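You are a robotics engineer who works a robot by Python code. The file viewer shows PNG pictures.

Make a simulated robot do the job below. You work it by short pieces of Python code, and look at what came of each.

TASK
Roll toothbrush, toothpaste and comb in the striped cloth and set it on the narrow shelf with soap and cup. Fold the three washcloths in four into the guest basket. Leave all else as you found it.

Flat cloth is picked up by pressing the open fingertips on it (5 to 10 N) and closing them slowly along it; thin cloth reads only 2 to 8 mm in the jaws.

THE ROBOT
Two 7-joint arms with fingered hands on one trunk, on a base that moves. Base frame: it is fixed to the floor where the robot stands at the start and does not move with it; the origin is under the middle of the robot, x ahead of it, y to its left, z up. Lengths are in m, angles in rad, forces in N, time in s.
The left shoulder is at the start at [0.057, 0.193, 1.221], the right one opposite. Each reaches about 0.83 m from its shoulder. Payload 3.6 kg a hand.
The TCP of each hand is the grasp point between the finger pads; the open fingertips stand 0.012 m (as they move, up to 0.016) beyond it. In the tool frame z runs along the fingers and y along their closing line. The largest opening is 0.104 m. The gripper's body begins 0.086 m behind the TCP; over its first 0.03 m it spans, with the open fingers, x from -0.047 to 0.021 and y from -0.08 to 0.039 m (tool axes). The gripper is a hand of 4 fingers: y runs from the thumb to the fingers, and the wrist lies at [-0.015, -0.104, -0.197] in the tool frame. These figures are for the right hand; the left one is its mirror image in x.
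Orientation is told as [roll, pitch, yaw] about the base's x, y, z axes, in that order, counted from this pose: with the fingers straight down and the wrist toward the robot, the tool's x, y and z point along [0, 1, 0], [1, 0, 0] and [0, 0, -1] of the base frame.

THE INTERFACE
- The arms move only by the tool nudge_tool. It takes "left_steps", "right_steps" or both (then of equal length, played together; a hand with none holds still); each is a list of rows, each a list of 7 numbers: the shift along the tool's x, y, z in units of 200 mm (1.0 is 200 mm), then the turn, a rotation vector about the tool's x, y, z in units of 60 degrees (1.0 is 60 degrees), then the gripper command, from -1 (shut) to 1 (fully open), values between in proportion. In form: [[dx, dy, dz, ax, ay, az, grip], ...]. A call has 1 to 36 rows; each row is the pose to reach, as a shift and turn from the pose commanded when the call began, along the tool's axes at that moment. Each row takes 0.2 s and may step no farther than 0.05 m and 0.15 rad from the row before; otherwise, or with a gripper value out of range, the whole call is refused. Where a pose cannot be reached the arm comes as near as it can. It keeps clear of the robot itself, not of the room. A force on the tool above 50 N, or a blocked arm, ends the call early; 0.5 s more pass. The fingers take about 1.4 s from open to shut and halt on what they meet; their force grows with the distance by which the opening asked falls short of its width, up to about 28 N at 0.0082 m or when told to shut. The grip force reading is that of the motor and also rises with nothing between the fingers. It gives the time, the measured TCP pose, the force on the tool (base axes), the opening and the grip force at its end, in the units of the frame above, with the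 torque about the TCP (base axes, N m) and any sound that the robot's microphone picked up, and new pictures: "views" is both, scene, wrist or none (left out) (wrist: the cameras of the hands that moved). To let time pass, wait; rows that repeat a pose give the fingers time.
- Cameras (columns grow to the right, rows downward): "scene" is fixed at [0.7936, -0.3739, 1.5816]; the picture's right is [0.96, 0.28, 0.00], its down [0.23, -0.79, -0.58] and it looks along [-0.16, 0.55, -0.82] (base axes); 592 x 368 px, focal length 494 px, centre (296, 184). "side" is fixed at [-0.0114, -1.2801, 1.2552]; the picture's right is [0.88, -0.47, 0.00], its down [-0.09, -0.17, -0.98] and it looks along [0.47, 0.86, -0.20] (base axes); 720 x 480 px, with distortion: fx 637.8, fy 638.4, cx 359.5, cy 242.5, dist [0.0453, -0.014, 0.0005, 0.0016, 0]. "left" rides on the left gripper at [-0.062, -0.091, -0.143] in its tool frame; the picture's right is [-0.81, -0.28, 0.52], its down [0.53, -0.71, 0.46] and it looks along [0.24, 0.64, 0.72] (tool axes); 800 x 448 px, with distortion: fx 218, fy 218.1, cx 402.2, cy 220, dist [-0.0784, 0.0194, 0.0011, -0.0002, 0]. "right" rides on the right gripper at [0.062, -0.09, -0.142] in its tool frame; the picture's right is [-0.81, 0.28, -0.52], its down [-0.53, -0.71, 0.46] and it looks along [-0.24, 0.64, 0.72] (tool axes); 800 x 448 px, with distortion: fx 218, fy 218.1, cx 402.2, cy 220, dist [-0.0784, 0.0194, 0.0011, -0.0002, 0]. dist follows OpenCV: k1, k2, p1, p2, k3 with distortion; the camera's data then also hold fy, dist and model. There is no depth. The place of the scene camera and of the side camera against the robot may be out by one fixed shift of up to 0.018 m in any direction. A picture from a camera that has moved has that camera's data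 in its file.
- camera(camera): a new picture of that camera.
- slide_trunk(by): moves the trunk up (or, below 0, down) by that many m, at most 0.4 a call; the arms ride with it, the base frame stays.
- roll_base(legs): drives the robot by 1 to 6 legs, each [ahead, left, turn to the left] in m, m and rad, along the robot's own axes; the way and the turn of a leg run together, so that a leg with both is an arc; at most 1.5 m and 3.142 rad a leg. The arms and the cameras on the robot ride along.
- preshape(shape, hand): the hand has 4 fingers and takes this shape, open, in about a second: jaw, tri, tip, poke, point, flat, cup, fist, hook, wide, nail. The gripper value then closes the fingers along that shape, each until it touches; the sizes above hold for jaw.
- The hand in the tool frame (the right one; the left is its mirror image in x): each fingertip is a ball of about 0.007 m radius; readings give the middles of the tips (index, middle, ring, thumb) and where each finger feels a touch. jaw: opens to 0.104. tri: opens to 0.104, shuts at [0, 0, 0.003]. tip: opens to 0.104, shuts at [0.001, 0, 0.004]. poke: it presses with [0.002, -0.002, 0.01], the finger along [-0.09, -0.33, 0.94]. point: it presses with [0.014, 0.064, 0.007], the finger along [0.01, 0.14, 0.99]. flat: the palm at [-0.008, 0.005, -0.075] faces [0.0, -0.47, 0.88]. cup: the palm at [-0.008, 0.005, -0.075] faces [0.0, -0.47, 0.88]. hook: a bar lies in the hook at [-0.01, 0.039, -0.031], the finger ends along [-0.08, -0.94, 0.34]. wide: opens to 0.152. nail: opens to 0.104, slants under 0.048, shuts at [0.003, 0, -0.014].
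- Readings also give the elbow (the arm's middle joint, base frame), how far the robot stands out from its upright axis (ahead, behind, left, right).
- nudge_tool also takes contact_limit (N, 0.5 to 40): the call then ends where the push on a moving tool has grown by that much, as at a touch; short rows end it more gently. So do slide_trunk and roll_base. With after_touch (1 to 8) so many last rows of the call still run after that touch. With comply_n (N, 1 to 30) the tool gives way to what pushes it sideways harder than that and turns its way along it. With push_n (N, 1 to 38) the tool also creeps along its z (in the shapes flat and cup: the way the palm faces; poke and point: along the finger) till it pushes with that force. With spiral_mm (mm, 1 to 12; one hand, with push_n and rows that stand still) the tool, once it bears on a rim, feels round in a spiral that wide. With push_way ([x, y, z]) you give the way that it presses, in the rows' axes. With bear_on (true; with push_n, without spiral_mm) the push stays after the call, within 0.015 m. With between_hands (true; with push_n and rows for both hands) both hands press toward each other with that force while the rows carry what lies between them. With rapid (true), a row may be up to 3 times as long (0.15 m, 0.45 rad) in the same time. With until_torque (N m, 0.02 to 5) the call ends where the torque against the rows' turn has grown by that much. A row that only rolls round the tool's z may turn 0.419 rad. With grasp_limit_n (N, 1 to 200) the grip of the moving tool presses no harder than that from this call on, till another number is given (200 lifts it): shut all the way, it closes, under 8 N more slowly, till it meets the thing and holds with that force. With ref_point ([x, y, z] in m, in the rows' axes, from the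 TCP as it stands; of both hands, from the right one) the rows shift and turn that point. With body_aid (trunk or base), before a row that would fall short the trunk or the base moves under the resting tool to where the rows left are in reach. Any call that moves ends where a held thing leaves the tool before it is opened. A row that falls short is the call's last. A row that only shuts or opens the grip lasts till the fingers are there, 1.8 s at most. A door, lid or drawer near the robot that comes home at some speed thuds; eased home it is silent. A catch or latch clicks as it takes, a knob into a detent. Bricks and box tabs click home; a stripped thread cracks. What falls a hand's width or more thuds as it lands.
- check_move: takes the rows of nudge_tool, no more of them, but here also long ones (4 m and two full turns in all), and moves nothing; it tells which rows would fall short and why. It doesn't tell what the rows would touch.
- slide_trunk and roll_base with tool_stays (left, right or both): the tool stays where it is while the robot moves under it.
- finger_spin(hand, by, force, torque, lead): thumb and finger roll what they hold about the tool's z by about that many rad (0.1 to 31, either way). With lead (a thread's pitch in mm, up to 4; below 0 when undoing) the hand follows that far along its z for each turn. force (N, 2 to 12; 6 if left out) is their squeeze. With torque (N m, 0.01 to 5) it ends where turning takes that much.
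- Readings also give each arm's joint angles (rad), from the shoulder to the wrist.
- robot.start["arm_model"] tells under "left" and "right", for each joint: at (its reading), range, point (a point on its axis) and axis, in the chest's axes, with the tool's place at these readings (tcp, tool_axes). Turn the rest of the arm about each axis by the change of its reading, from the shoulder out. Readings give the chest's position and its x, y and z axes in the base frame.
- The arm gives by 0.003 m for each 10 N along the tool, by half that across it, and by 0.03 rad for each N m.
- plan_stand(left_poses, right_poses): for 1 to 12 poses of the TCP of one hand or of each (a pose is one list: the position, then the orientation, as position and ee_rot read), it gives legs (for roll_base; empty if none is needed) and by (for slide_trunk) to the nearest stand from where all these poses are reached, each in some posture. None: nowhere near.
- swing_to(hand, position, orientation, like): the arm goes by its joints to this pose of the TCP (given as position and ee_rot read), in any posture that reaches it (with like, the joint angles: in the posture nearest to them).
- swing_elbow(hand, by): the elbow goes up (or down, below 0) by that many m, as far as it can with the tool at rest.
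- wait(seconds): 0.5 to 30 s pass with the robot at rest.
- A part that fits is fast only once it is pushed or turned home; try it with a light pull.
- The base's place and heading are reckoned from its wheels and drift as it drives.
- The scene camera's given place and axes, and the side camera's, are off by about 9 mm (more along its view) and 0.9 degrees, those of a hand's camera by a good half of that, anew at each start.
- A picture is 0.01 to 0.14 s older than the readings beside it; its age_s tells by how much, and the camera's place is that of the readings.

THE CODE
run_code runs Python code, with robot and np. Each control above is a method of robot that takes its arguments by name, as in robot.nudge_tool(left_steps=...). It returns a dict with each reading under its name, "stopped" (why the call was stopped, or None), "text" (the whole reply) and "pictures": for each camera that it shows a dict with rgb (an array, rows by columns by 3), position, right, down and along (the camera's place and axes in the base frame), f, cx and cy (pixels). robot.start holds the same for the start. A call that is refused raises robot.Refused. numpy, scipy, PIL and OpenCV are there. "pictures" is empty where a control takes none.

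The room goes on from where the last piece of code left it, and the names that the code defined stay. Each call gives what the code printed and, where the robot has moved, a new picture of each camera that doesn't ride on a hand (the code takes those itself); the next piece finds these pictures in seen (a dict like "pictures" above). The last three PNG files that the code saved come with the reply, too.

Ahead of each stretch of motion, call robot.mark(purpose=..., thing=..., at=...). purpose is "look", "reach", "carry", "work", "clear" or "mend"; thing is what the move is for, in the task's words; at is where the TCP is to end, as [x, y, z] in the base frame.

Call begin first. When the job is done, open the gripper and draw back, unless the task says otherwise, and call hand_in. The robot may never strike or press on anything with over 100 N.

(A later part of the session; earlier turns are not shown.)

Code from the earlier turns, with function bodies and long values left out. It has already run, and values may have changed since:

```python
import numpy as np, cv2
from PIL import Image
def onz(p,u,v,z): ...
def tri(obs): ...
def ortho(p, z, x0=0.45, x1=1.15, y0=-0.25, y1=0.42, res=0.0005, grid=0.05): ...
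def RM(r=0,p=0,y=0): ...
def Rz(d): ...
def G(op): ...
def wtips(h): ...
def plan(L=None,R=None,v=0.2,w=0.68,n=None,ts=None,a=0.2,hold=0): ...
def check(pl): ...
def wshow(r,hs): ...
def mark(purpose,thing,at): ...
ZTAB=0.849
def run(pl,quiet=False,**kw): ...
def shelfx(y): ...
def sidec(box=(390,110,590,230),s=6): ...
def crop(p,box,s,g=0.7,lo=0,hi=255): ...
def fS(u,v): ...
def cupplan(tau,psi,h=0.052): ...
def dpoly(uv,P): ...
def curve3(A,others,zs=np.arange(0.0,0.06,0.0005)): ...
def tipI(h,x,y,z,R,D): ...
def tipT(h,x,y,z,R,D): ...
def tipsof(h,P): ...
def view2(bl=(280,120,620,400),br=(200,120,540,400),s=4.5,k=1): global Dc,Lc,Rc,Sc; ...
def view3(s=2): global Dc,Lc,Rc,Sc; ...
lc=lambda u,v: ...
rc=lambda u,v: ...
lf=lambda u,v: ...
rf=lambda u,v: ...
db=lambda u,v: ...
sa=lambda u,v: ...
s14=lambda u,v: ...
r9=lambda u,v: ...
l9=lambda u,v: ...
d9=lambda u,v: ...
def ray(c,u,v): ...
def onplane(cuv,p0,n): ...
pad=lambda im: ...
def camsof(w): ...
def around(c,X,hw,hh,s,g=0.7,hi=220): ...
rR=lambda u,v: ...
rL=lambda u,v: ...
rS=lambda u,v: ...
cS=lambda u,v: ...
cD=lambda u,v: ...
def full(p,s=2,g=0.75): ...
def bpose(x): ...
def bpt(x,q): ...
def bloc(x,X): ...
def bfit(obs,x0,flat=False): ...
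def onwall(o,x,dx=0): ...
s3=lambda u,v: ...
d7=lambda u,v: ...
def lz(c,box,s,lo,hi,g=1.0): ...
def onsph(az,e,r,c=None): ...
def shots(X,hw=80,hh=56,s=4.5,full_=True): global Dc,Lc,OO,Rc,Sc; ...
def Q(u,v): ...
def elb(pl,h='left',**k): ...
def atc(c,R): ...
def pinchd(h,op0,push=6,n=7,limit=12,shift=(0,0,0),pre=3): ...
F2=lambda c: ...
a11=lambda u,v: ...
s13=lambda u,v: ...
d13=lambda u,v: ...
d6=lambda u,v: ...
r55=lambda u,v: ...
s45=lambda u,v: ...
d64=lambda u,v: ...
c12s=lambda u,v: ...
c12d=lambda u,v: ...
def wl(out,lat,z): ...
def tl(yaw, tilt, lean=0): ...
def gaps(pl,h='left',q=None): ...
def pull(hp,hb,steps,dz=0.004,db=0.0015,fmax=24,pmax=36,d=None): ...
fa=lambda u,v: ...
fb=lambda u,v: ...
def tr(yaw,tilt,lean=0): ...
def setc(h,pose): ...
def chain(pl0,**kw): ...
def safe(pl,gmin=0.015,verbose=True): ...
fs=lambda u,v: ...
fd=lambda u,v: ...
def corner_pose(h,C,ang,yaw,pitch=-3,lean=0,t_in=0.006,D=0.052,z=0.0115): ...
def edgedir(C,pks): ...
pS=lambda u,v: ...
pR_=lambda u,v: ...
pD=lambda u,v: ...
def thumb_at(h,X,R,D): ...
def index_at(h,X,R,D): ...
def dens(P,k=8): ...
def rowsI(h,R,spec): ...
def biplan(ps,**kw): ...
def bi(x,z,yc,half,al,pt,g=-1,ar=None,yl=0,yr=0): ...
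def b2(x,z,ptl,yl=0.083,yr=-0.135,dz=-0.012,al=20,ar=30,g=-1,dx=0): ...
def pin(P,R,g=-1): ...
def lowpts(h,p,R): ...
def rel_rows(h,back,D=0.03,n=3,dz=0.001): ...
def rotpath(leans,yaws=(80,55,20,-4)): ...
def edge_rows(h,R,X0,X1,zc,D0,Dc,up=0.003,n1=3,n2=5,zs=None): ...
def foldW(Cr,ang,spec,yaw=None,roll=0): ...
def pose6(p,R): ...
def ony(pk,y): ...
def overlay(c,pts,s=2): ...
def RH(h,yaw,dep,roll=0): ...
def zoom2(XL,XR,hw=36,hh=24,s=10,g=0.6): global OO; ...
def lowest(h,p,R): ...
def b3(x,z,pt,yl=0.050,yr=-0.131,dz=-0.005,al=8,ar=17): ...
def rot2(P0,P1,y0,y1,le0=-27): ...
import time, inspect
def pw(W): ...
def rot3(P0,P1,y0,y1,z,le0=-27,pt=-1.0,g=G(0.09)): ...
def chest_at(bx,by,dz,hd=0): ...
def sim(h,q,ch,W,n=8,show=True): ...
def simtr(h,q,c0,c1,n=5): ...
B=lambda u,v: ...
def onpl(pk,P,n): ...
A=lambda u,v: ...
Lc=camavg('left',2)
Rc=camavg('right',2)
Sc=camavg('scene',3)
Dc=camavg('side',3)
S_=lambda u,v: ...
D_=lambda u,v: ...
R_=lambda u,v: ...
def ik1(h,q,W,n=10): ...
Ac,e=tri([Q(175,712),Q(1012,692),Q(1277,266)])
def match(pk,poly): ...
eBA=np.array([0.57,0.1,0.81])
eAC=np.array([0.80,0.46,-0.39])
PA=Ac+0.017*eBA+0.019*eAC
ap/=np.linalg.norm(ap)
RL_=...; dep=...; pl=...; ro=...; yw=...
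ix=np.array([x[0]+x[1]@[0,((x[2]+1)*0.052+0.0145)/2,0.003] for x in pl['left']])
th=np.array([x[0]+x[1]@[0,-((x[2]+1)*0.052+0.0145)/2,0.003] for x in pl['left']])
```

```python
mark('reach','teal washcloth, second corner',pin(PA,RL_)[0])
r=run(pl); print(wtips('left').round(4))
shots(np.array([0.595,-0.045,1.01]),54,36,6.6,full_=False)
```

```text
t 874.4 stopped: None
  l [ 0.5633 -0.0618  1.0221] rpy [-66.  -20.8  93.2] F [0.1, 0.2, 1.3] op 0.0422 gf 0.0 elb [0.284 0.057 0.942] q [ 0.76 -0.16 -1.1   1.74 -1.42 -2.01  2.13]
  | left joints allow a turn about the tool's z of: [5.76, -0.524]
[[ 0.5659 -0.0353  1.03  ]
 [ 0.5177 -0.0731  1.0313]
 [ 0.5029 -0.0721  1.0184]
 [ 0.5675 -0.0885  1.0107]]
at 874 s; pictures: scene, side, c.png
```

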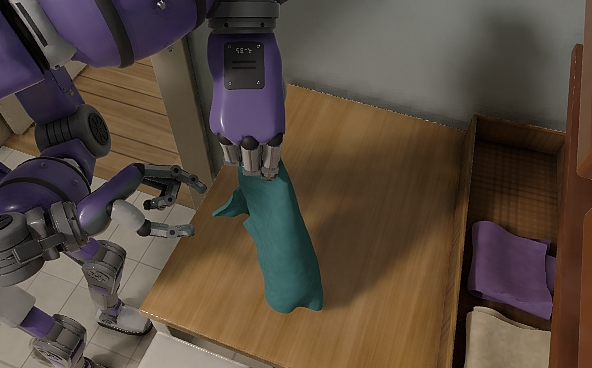

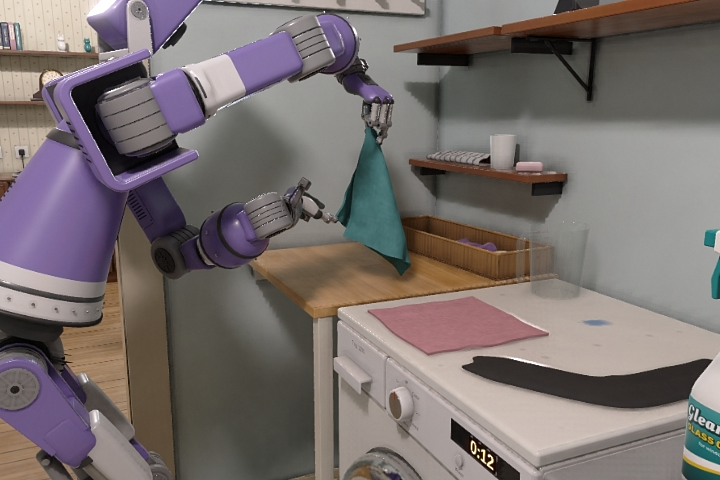

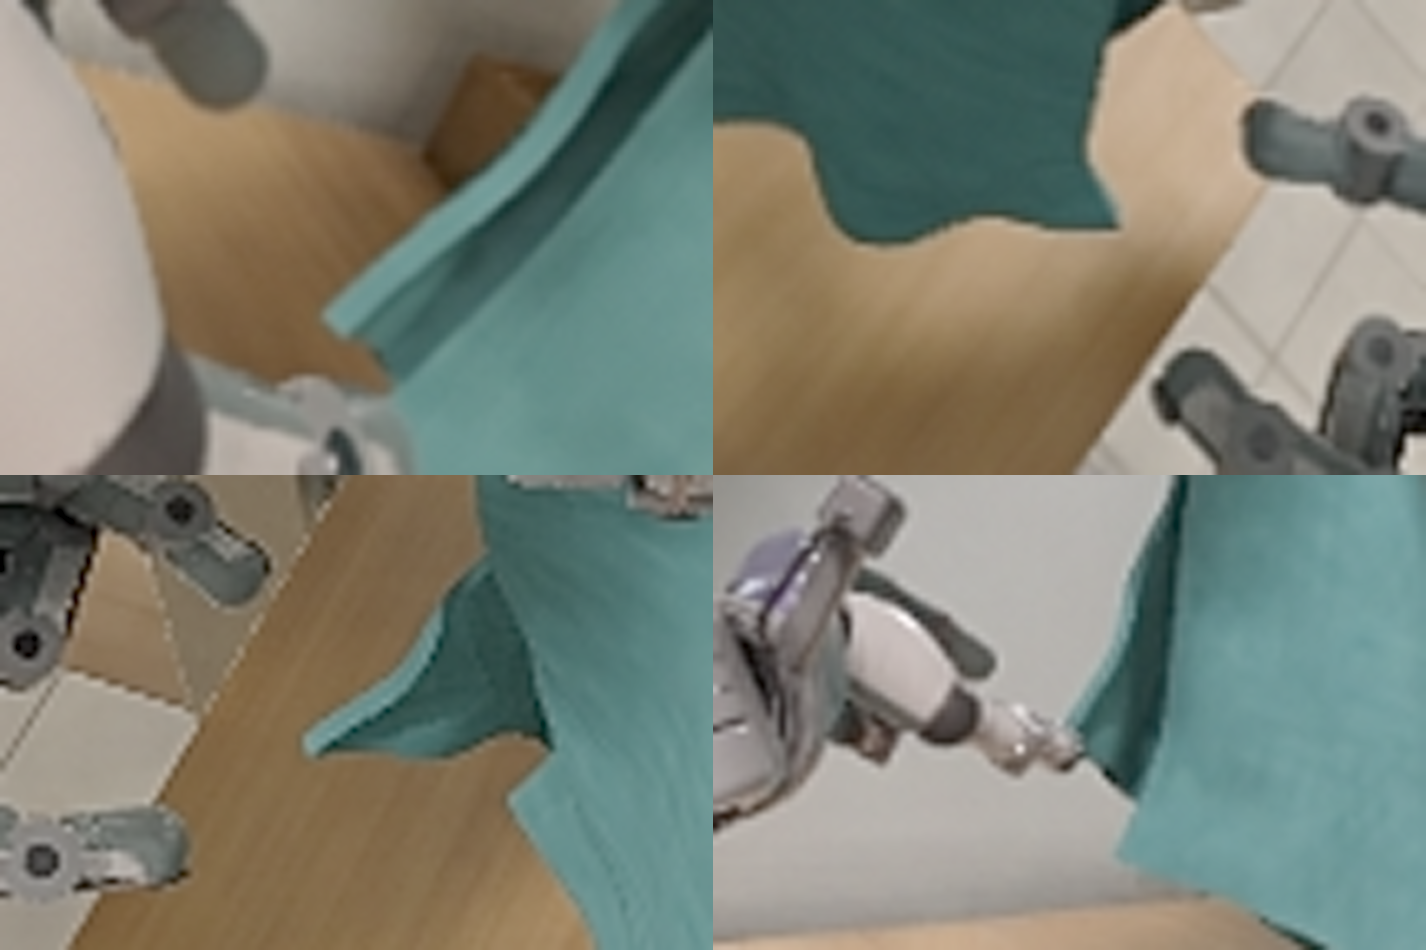

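```python
A2,e=tri([Q(330,322),Q(1120,228),Q(310,750)]); print(A2.round(4),e)
print('idx',tri([Q(1190,385),Q(238,575),Q(215,65)]),'thumb',tri([Q(1280,137),Q(160,838)]))
PA=A2+0.017*eBA+0.019*eAC; print(PA)
pl=plan(L=[pin(PA,RL_,G(0.04))],v=0.06)
p,R,_=pl['left'][-1]
pl['left']+=[(p,R,G(0.022)),(p,R,G(0.008)),(p,R,-1),(p,R,-1)]
if np.linalg.norm(A2-Ac)<0.008 and check(pl):
    r=run(pl,grasp_limit_n=12); print(wtips('left').round(4))
    shots(np.array([0.61,-0.04,1.01]),54,36,6.6,full_=False)
```

```text
[ 0.5867 -0.0545  1.0048] [1.7, 0.6, 1.9]
idx (array([ 0.56659334, -0.03443935,  1.0298529 ]), [2.0, 3.0, 1.9]) thumb (array([ 0.57151348, -0.08757718,  1.01903149]), [0.6, 0.6])
[ 0.61163522 -0.04406261  1.01120866]
check 9 rows: every row is in reach
t 878.4 stopped: None
  l [ 0.605  -0.0454  1.0139] rpy [-65.9 -20.8  93. ] F [-0.5, 0.3, 0.3] op 0.0092 gf 12.2 elb [0.317 0.078 0.956] q [ 0.88 -0.09 -1.08  1.67 -1.24 -2.01  2.22]
  | left_mean force: [0.01, -0.03, 0.07]
  | right_mean force: [-0.17, 0.17, -0.12]
  | left joints allow a turn about the tool's z of: [5.76, -0.698]
[[ 0.6087 -0.0402  1.0165]
 [ 0.5497 -0.0563  1.0272]
 [ 0.537  -0.055   1.0144]
 [ 0.6078 -0.0548  1.0108]]
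at 878 s; pictures: scene, side, c.png
```

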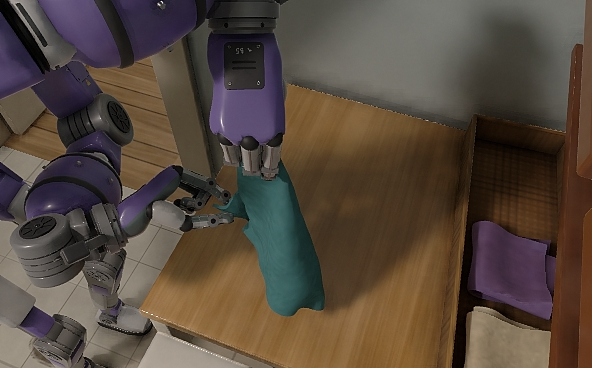

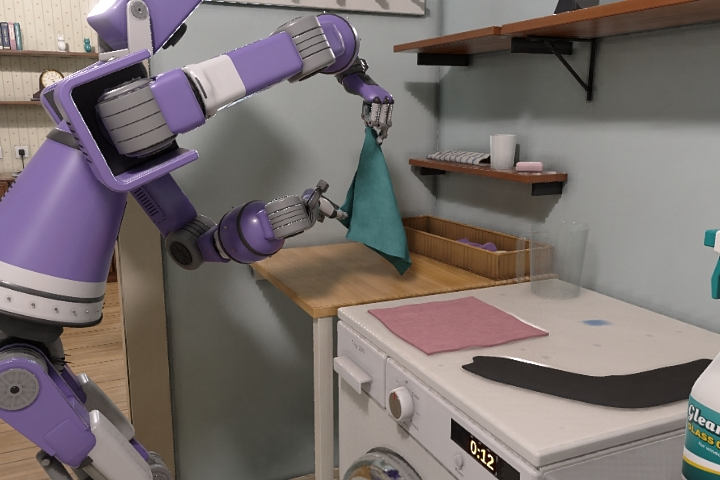

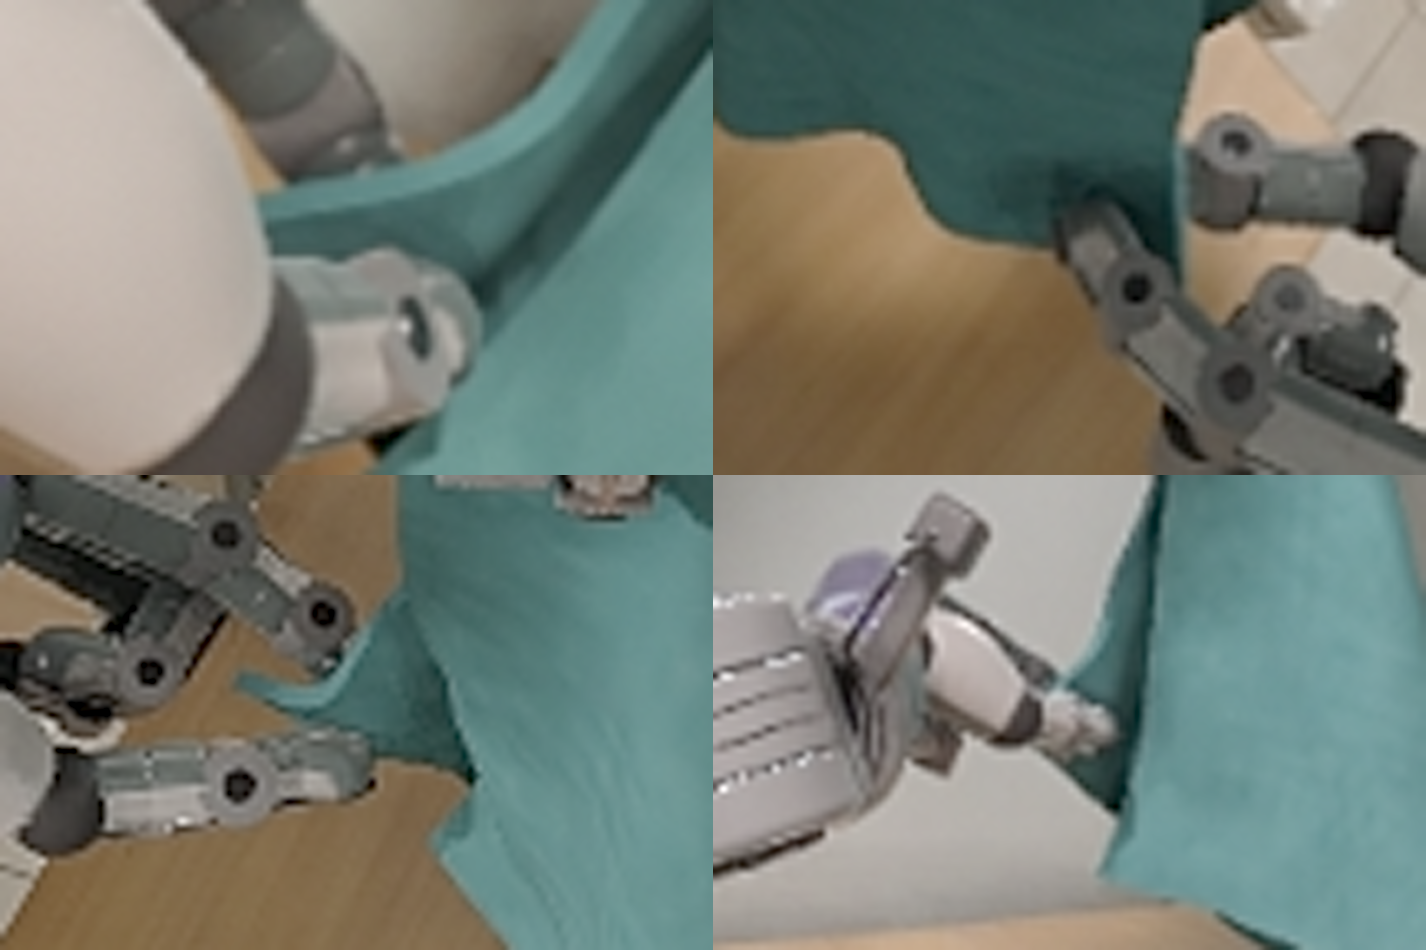

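```python
Rw=[(np.array([0.682,-0.105,1.168]),Rz(-48)@RM(4,-4,0),-1),(np.array([0.68,-0.118,1.145]),Rz(-22)@RM(10,-12,0),-1),(np.array([0.675,-0.113,1.115]),RM(17,-20,0),-1)]
Lw=[(np.array([0.625,-0.008,1.04]),RH('left',31,16,46),-1),(np.array([0.65,0.037,1.078]),RH('left',18,28,26),-1),(np.array([0.675,0.068,1.115]),RM(-8,-20,0),-1)]
pl=plan(L=Lw,R=Rw,v=0.12,w=0.55,ts=np.array([0.33,0.67,1.0]))
tp=lambda x:x[0]+x[1]@[0,0,0.004]
print([round(float(np.linalg.norm(tp(a)-tp(b))),3) for a,b in zip(pl['left'],pl['right'])])
ok=safe(pl); ok2=check(pl)
```

```text
[0.171, 0.17, 0.17, 0.169, 0.169, 0.168, 0.168, 0.168, 0.168, 0.168, 0.168, 0.168, 0.168, 0.169, 0.17, 0.17, 0.171, 0.172, 0.173, 0.174, 0.176, 0.177, 0.178, 0.179, 0.179, 0.179]
rows 26 handgap mm [130 129 127 124 121 118 111 106 101  97  94  85  70  58  50  42  38  32
  20  14  19  31  43  53  60  62]
  left err 0.0002 q4 1.68..2.21 q6 -2.01..-1.64 elbow end [0.387 0.264 1.049] zmin 0.955 wall gap elbow 0.062 wrist 0.212
  right err 0.0002 q4 0.96..2.07 q6 -2.01..-0.99 elbow end [ 0.4   -0.448  1.29 ] zmin 1.290 
  safe: False
check 26 rows: every row is in reach
at 878 s; pictures: scene, side
```

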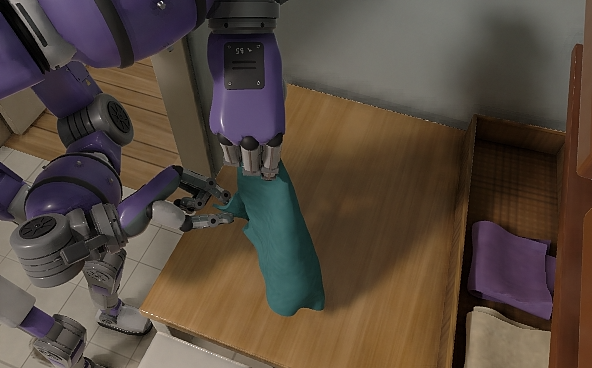

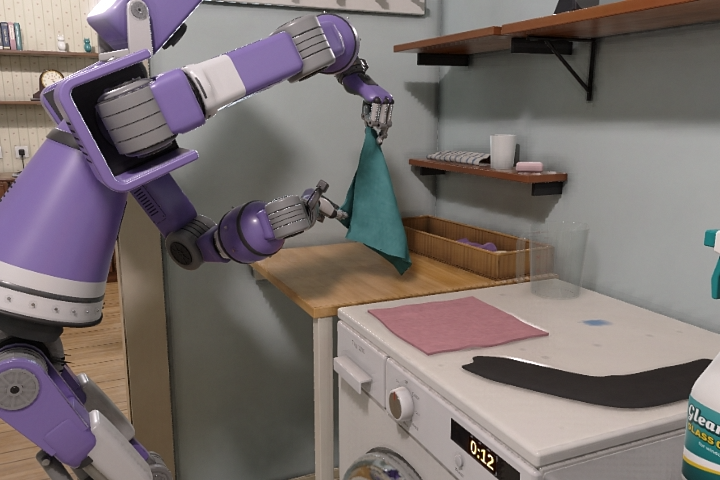

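```python
Rw=[(np.array([0.682,-0.108,1.168]),Rz(-43)@RM(6,-4,0),-1),(np.array([0.68,-0.121,1.145]),Rz(-15)@RM(14,-13,0),-1),(np.array([0.675,-0.113,1.115]),RM(17,-20,0),-1)]
Lw=[(np.array([0.625,-0.008,1.04]),RH('left',27,17,44),-1),(np.array([0.65,0.039,1.078]),RH('left',10,29,22),-1),(np.array([0.675,0.070,1.115]),RM(-8,-20,0),-1)]
pl=plan(L=Lw,R=Rw,v=0.12,w=0.6,ts=np.array([0.35,0.7,1.0]))
print([round(float(np.linalg.norm(tp(a)-tp(b))),3) for a,b in zip(pl['left'],pl['right'])])
if safe(pl) and check(pl):
    mark('work','teal washcloth: spread it for the first fold',Lw[-1][0])
    r=run(pl); time.sleep(1.5)
    shots(np.array([0.67,-0.02,0.99]),144,96,2.5)
```

```text
[0.171, 0.17, 0.17, 0.169, 0.169, 0.169, 0.17, 0.17, 0.171, 0.171, 0.172, 0.173, 0.174, 0.176, 0.177, 0.178, 0.179, 0.18, 0.181, 0.181]
rows 20 handgap mm [130 128 124 121 115 108 103  99  95  81  71  67  60  45  37  38  46  55
  62  64]
  left err 0.0001 q4 1.68..2.24 q6 -2.01..-1.61 elbow end [0.386 0.279 1.06 ] zmin 0.955 wall gap elbow 0.046 wrist 0.210
  right err 0.0002 q4 0.97..2.07 q6 -2.01..-1.01 elbow end [ 0.4   -0.449  1.285] zmin 1.285 
  safe: False
at 878 s; pictures: none, as the robot has not moved
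```

```python
mark('work','teal washcloth: spread it for the first fold',Lw[-1][0])
k=11
p1={h:o[:k] for h,o in pl.items()}; p2={h:o[k:] for h,o in pl.items()}
if check(p1):
    r=run(p1,quiet=True)
    for h in p1: setc(h,p1[h][-1])
    if not r['stopped'] and safe(p2):
        r=run(p2); time.sleep(1.5)
    else: wshow(r,['left','right'])
    shots(np.array([0.67,-0.02,0.99]),144,96,2.5)
```

```text
check 11 rows: every row is in reach
rows 9 handgap mm [67 60 45 37 38 46 55 62 64]
  left err 0.0001 q4 2.09..2.24 q6 -1.75..-1.64 elbow end [0.386 0.261 1.046] zmin 0.975 wall gap elbow 0.065 wrist 0.210
  right err 0.0001 q4 1.89..2.07 q6 -1.36..-0.99 elbow end [ 0.399 -0.448  1.294] zmin 1.294 
  safe: True
t 883.6 stopped: None
  l [0.677  0.0704 1.1142] rpy [ -8.1 -20.4   0.1] F [0.3, -1.1, 0.0] op 0.006 gf 12.0 elb [0.385 0.26  1.046] q [ 1.21  0.46 -0.42  2.09  0.42 -1.63  0.67]
  r [ 0.6751 -0.1112  1.1164] rpy [ 17.  -19.8   0. ] F [-0.2, 0.3, 0.1] op 0.005 gf 12.0 elb [ 0.402 -0.448  1.29 ] q [ 2.28  0.76 -1.83  2.06  0.73 -1.    1.71]
  | left joints allow a turn about the tool's z of: [3.84, -0.524]
  | right joints allow a turn about the tool's z of: [1.92, -0.873]
at 885 s; pictures: scene, side, c.png, a.png, b.png
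```

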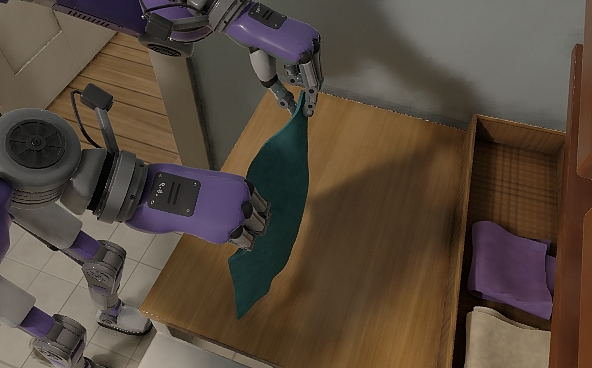

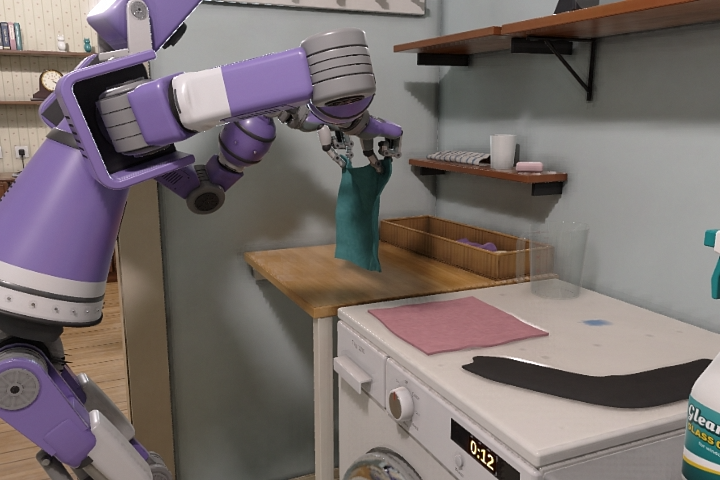

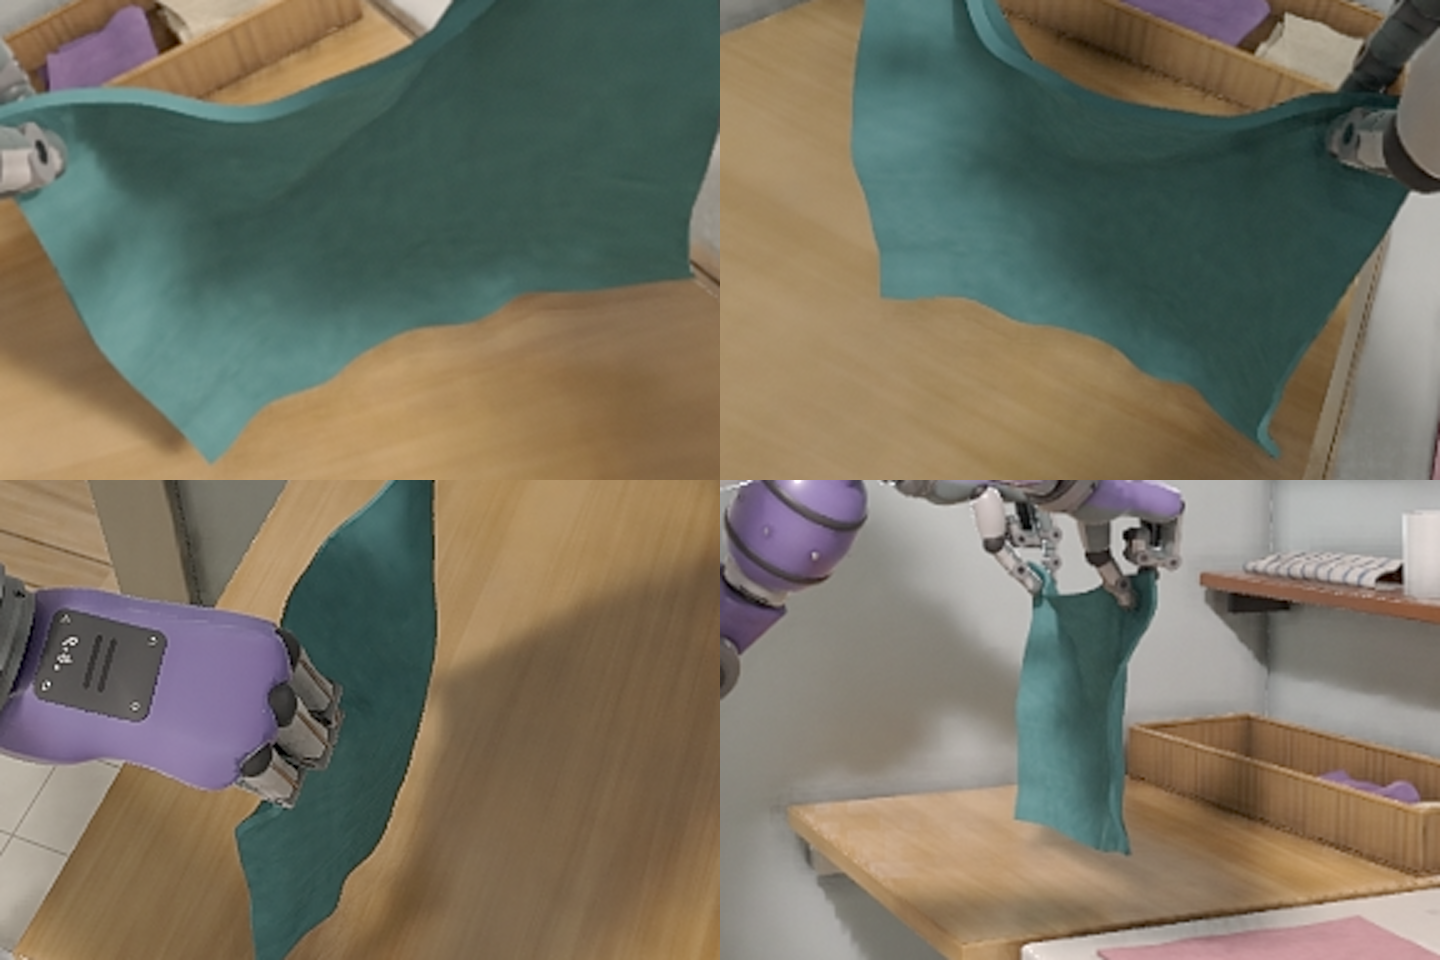

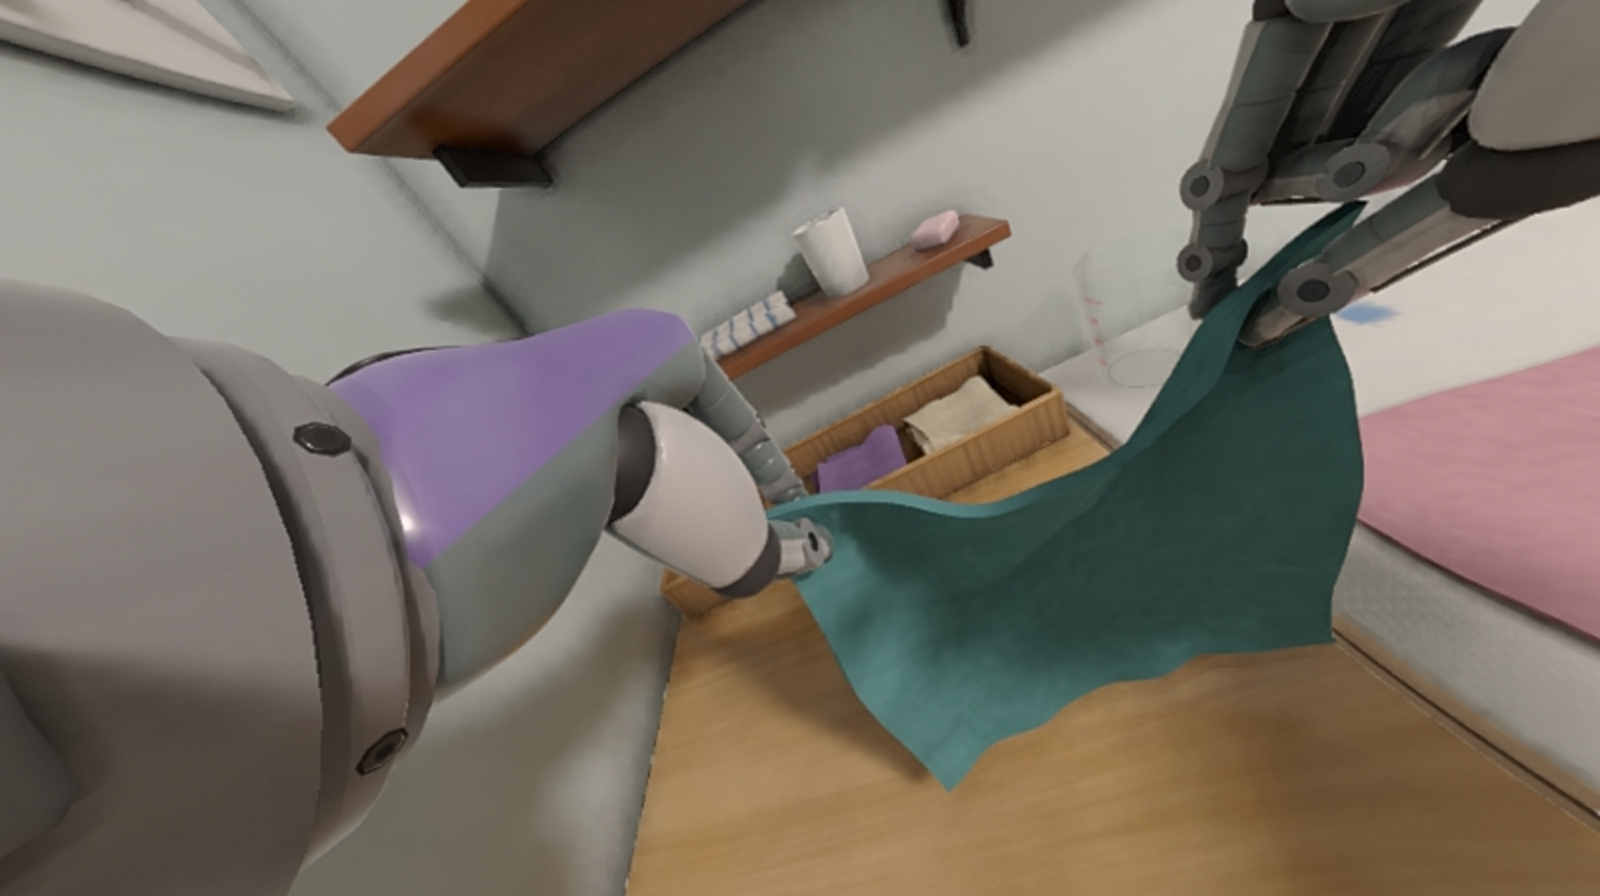

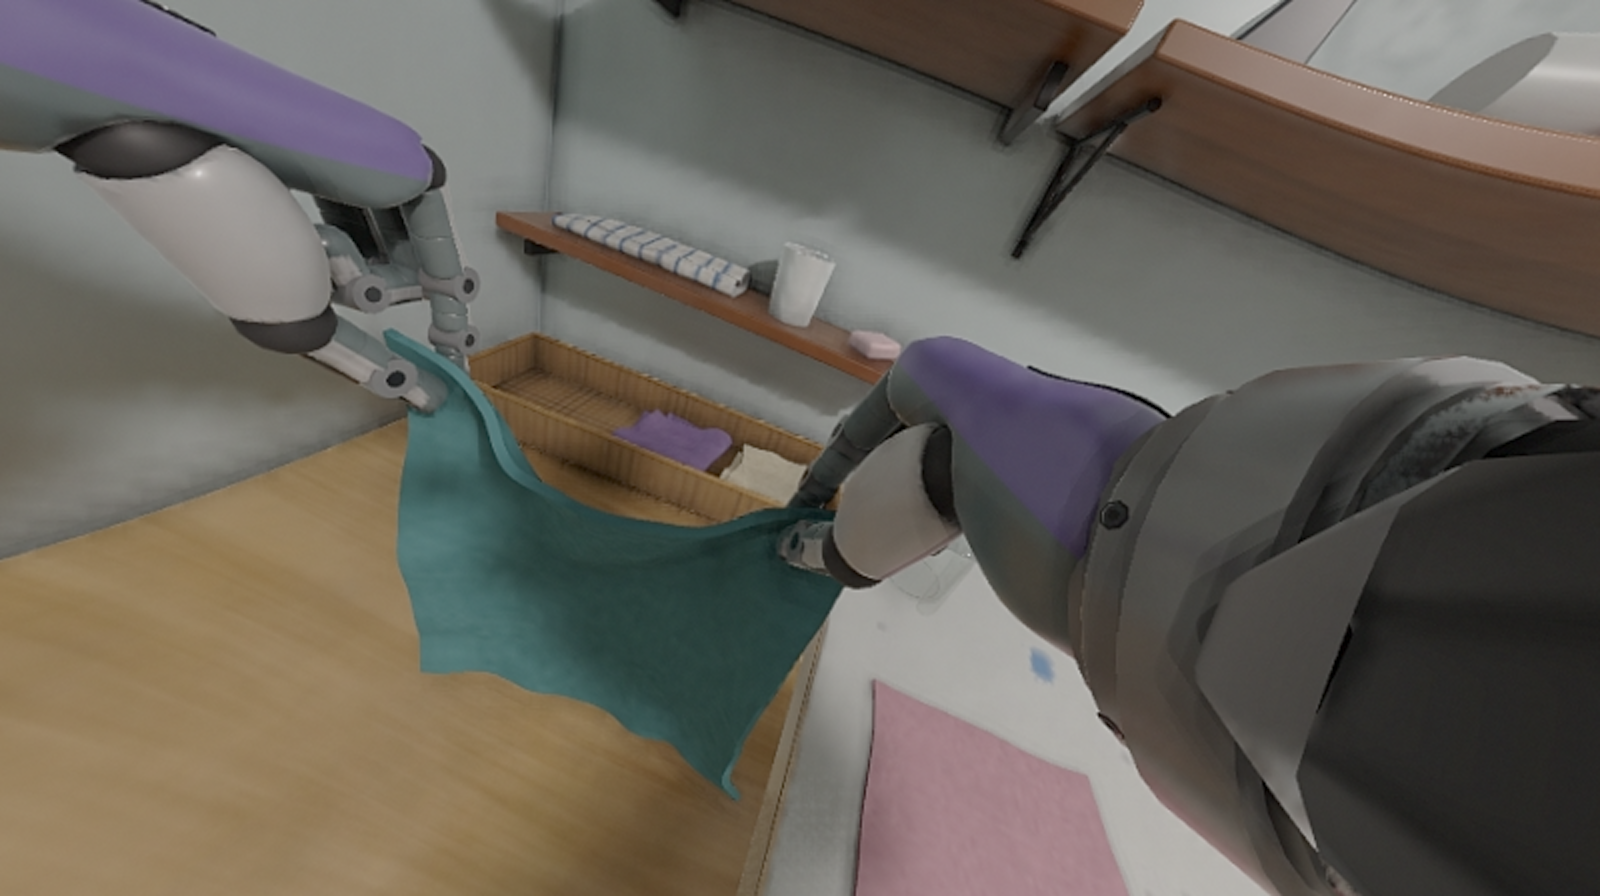

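```python
L2=F2(Lc); R2=F2(Rc)
Cc,e1=tri([L2(950,790),R2(422,672),Q(1016,820)]); Dd,e2=tri([L2(1332,642),R2(737,798),Q(1130,855)]); print(Cc.round(3),e1,Dd.round(3),e2,np.linalg.norm(Cc-Dd))
print('A',tri([R2(388,332),Q(1036,562)]),'B',tri([L2(1362,203),Q(1155,568)]))
hemL=dens([(800,500),(880,497),(940,507),(990,512),(1050,485),(1110,455),(1160,400),(1205,320),(1250,280)])
pts=[]
for uv in [(465,385),(490,420),(510,460),(550,492),(600,515),(660,528),(720,528),(770,515)]:
    c=[tri([R2(*uv),L2(*p)]) for p in hemL]; i=int(np.argmin([x[1][0] for x in c])); pts.append(c[i][0]); print(uv,c[i][0].round(3),c[i][1])
print(wtips('left')[[0,3]].mean(0),wtips('right')[[0,3]].mean(0))
```

```text
[0.657 0.086 0.881] [1.2, 2.0, 1.3] [ 0.649 -0.145  0.899] [2.2, 3.0, 0.8] 0.2319081803785773
A (array([0.67915723, 0.08943088, 1.12665806]), [0.7, 0.7]) B (array([ 0.66900661, -0.14405408,  1.13489982]), [2.1, 2.1])
(465, 385) [0.681 0.054 1.114] [0.3, 0.3]
(490, 420) [ 0.602 -0.029  1.172] [0.0, 0.0]
(510, 460) [0.662 0.016 1.101] [0.2, 0.2]
(550, 492) [ 0.624 -0.03   1.135] [0.1, 0.1]
(600, 515) [ 0.701 -0.007  1.047] [0.0, 0.0]
(660, 528) [ 0.654 -0.057  1.106] [0.2, 0.2]
(720, 528) [ 0.665 -0.078  1.107] [0.2, 0.2]
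(770, 515) [ 0.667 -0.095  1.122] [0.0, 0.0]
[0.676504   0.0685586  1.11111319] [ 0.67425412 -0.10912251  1.11378331]
at 885 s; pictures: none, as the robot has not moved
```

```python
def b3(x,z,pt,yl=0.080,yr=-0.110,dz=-0.011,al=8,ar=17):
    return (np.array([x,yl,z]),RM(-al,pt,0),-1),(np.array([x+0.004,yr,z+dz]),RM(ar,pt,0),-1)
pl=plan(**biplan([b3(0.684,1.090,-18,0.078,-0.111,-0.009),b3(0.730,1.066,-15),b3(0.782,1.026,-13),b3(0.815,0.988,-14)]),v=0.09)
if safe(pl) and check(pl):
    mark('work','teal washcloth: first fold',pl['left'][-1][0])
    r=run(pl)
    shots(np.array([0.72,-0.02,0.87]),144,96,2.5,full_=False)
    Image.fromarray(np.hstack([ortho(c,ZTAB+0.004,0.58,0.88,-0.2,0.15,0.0005) for c in (Lc,Rc)])).save('a.png')
```

```text
rows 16 handgap mm [64 66 69 70 71 71 71 71 71 71 71 71 71 71 71 71]
  left err 0.0001 q4 1.32..2.09 q6 -1.63..-1.13 elbow end [0.411 0.216 1.052] zmin 1.039 wall gap elbow 0.061 wrist 0.189
  right err 0.0001 q4 1.24..2.06 q6 -1.00..-0.53 elbow end [ 0.46  -0.356  1.219] zmin 1.219 
  safe: True
check 16 rows: every row is in reach
t 888.3 stopped: None
  l [0.815  0.0802 0.9881] rpy [ -7.7 -14.    0.1] F [1.1, 0.1, -0.1] op 0.006 gf 11.8 elb [0.412 0.217 1.053] q [ 1.29  0.31 -0.51  1.32  0.4  -1.13  0.45]
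  r [ 0.8182 -0.1119  0.9769] rpy [ 16.9 -14.1  -0.2] F [-0.3, 0.3, -0.9] op 0.005 gf 11.8 elb [ 0.456 -0.358  1.219] q [ 1.98  0.43 -1.92  1.25  0.85 -0.55  1.44]
  | left joints allow a turn about the tool's z of: [1.222, -1.571]
  | right joints allow a turn about the tool's z of: [1.396, -1.047]
at 889 s; pictures: scene, side, c.png, a.png
```

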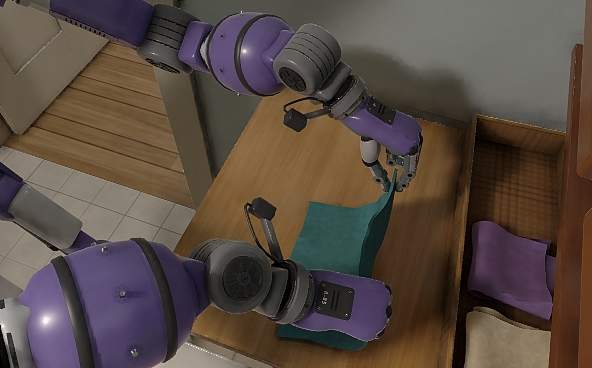

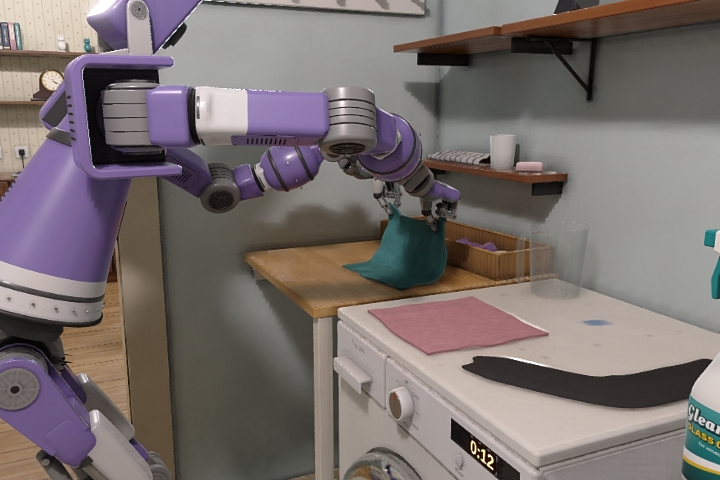

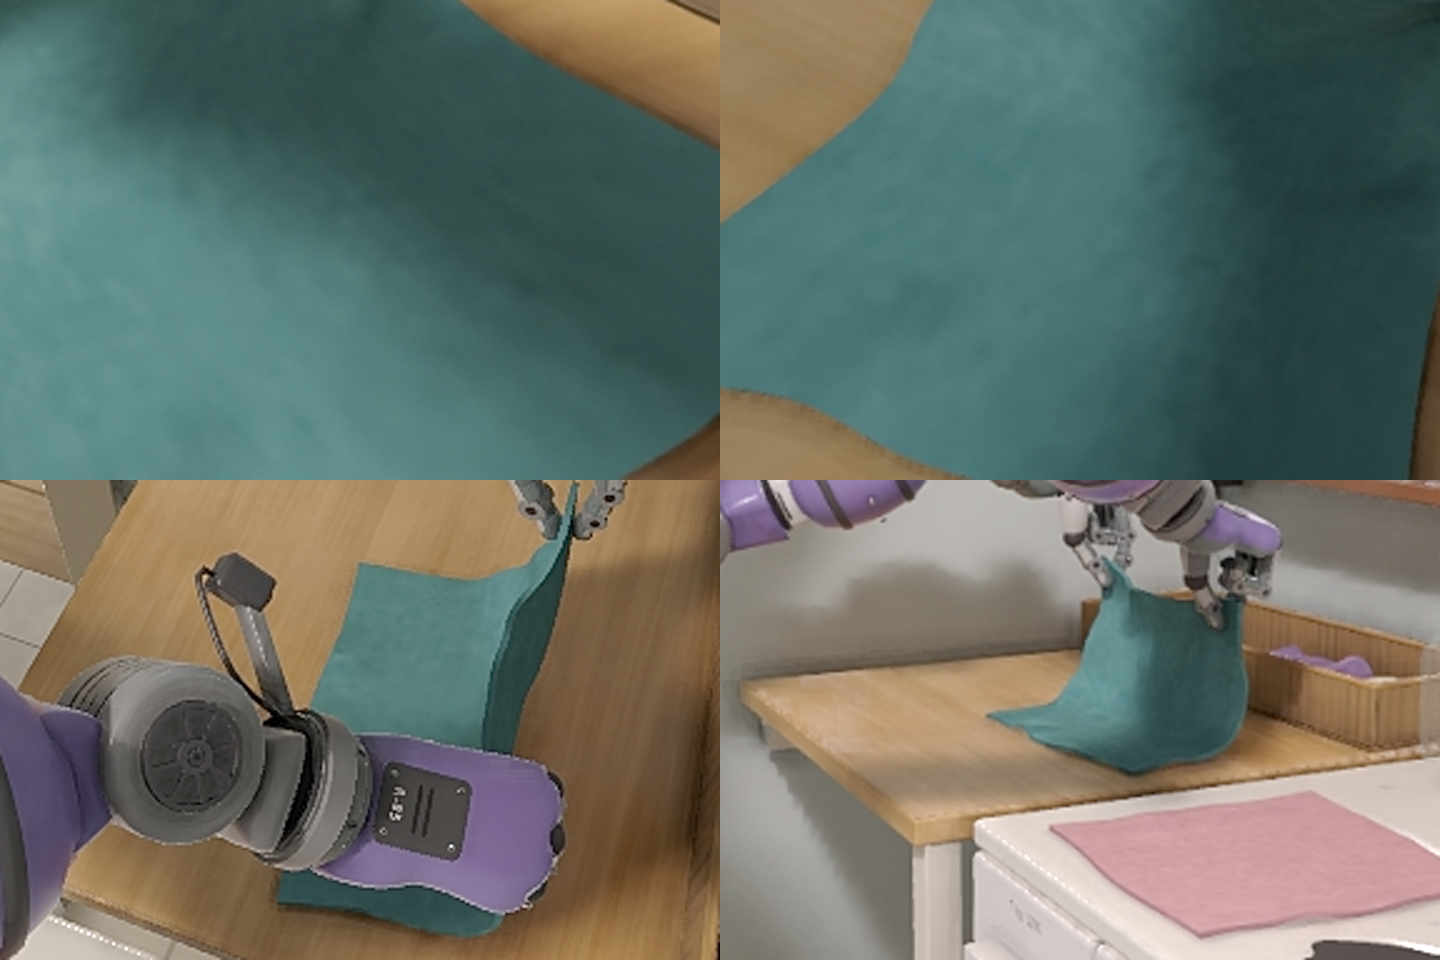

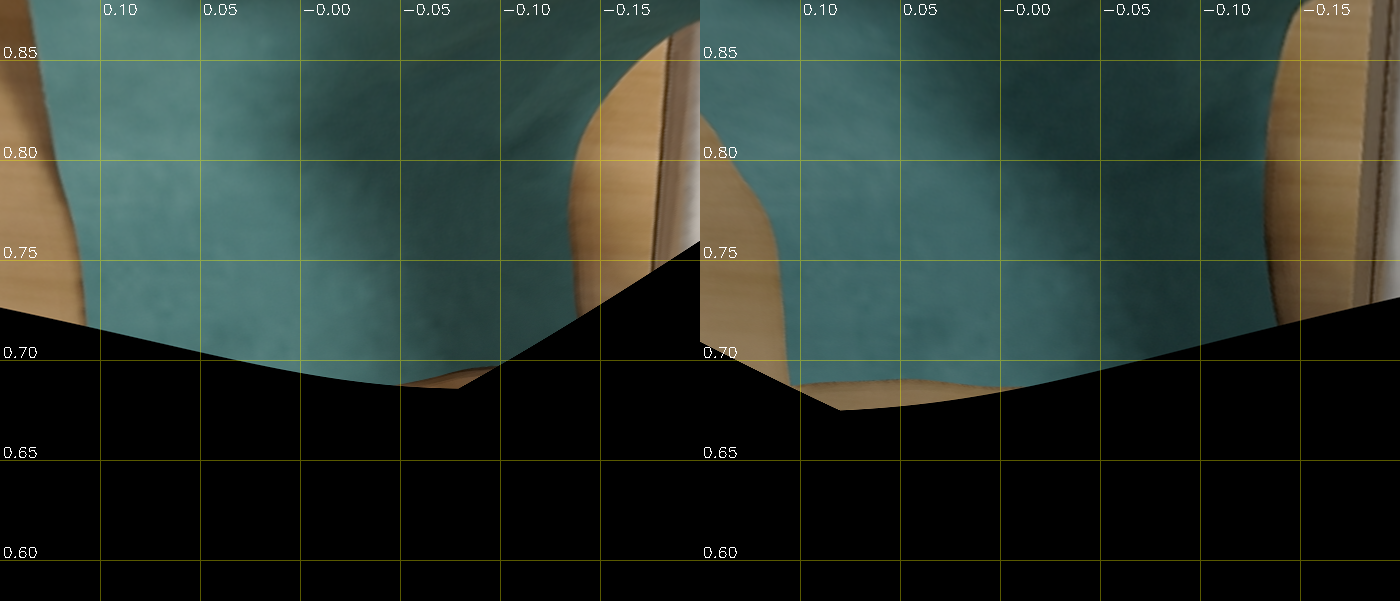

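```python
print('C',tri([Q(358,563),Q(987,715)]),onz(*Q(358,563),0.854).round(3))
print('D',tri([Q(278,906),Q(1130,773)]),onz(*Q(278,906),0.854).round(3))
Image.fromarray(np.hstack([ortho(Sc,ZTAB+0.004,0.62,0.88,-0.2,0.15,0.0005),lz(Dc,(335,250,435,300),7,10,170,0.8)[np.r_[0:350,[349]*170]]])).save('a.png')
```

```text
C (array([0.68295815, 0.10346074, 0.85387272]), [1.1, 1.1]) [0.682 0.104 0.854]
D (array([ 0.70102812, -0.13983452,  0.85240331]), [1.9, 1.9]) [ 0.703 -0.142  0.854]
at 889 s; pictures: a.png
```

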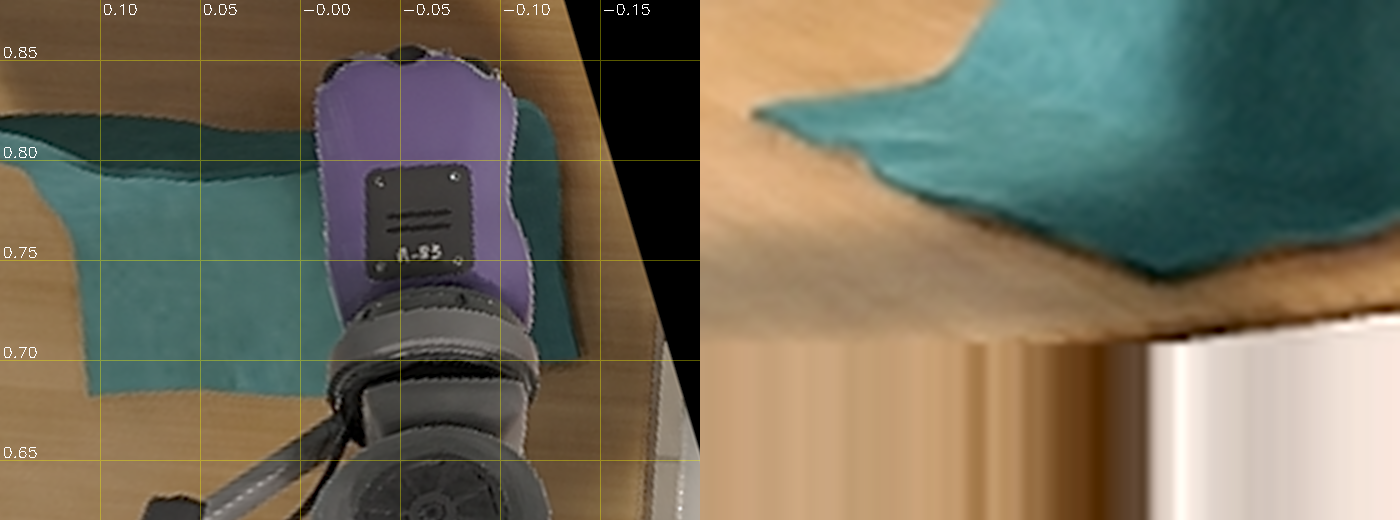

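```python
Lw=[pin((0.803,0.084,0.966),RM(-7,-16,2)),pin((0.770,0.086,0.945),RM(-6,-20,3)),pin((0.737,0.085,0.915),RM(-6,-26,4)),pin((0.713,0.0835,0.888),RM(-6,-30,5)),pin((0.706,0.083,0.875),RM(-6,-32,5))]
Rw=[pin((0.816,-0.104,0.960),RM(17,-16,1)),pin((0.788,-0.101,0.940),RM(18,-20,2)),pin((0.757,-0.101,0.912),RM(18,-26,3)),pin((0.734,-0.1025,0.887),RM(19,-30,4)),pin((0.727,-0.103,0.875),RM(19,-32,4))]
pl=plan(L=Lw,R=Rw,v=0.09)
if safe(pl) and check(pl):
    r=run(pl)
    shots(np.array([0.74,-0.02,0.87]),144,96,2.5,full_=False)
    Image.fromarray(np.hstack([ortho(c,ZTAB+0.008,0.62,0.88,-0.2,0.15,0.0005) for c in (Sc,Rc)])).save('a.png')
```

```text
rows 12 handgap mm [72 68 66 66 66 66 65 66 67 68 68 68]
  left err 0.0001 q4 1.33..1.80 q6 -1.12..-0.81 elbow end [0.258 0.238 0.944] zmin 0.944 wall gap elbow 0.086 wrist 0.190
  right err 0.0000 q4 1.25..1.62 q6 -0.68..-0.53 elbow end [ 0.394 -0.417  1.087] zmin 1.087 
  safe: True
check 12 rows: every row is in reach
t 891.3 stopped: None
  l [0.7034 0.0845 0.8795] rpy [ -6.2 -32.1   5.1] F [0.5, 0.1, -0.3] op 0.0058 gf 11.8 elb [0.258 0.239 0.944] q [ 0.65  0.39 -0.48  1.8  -0.26 -0.81  0.86]
  r [ 0.7251 -0.1035  0.8786] rpy [ 19.4 -32.1   3.7] F [0.6, -0.5, -0.6] op 0.0051 gf 11.8 elb [ 0.392 -0.418  1.085] q [ 1.44  0.64 -1.63  1.61 -0.36 -0.68  2.02]
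  | left joints allow a turn about the tool's z of: [1.047, -1.396]
  | right joints allow a turn about the tool's z of: [3.491, -5.585]
at 891 s; pictures: scene, side, c.png, a.png
```

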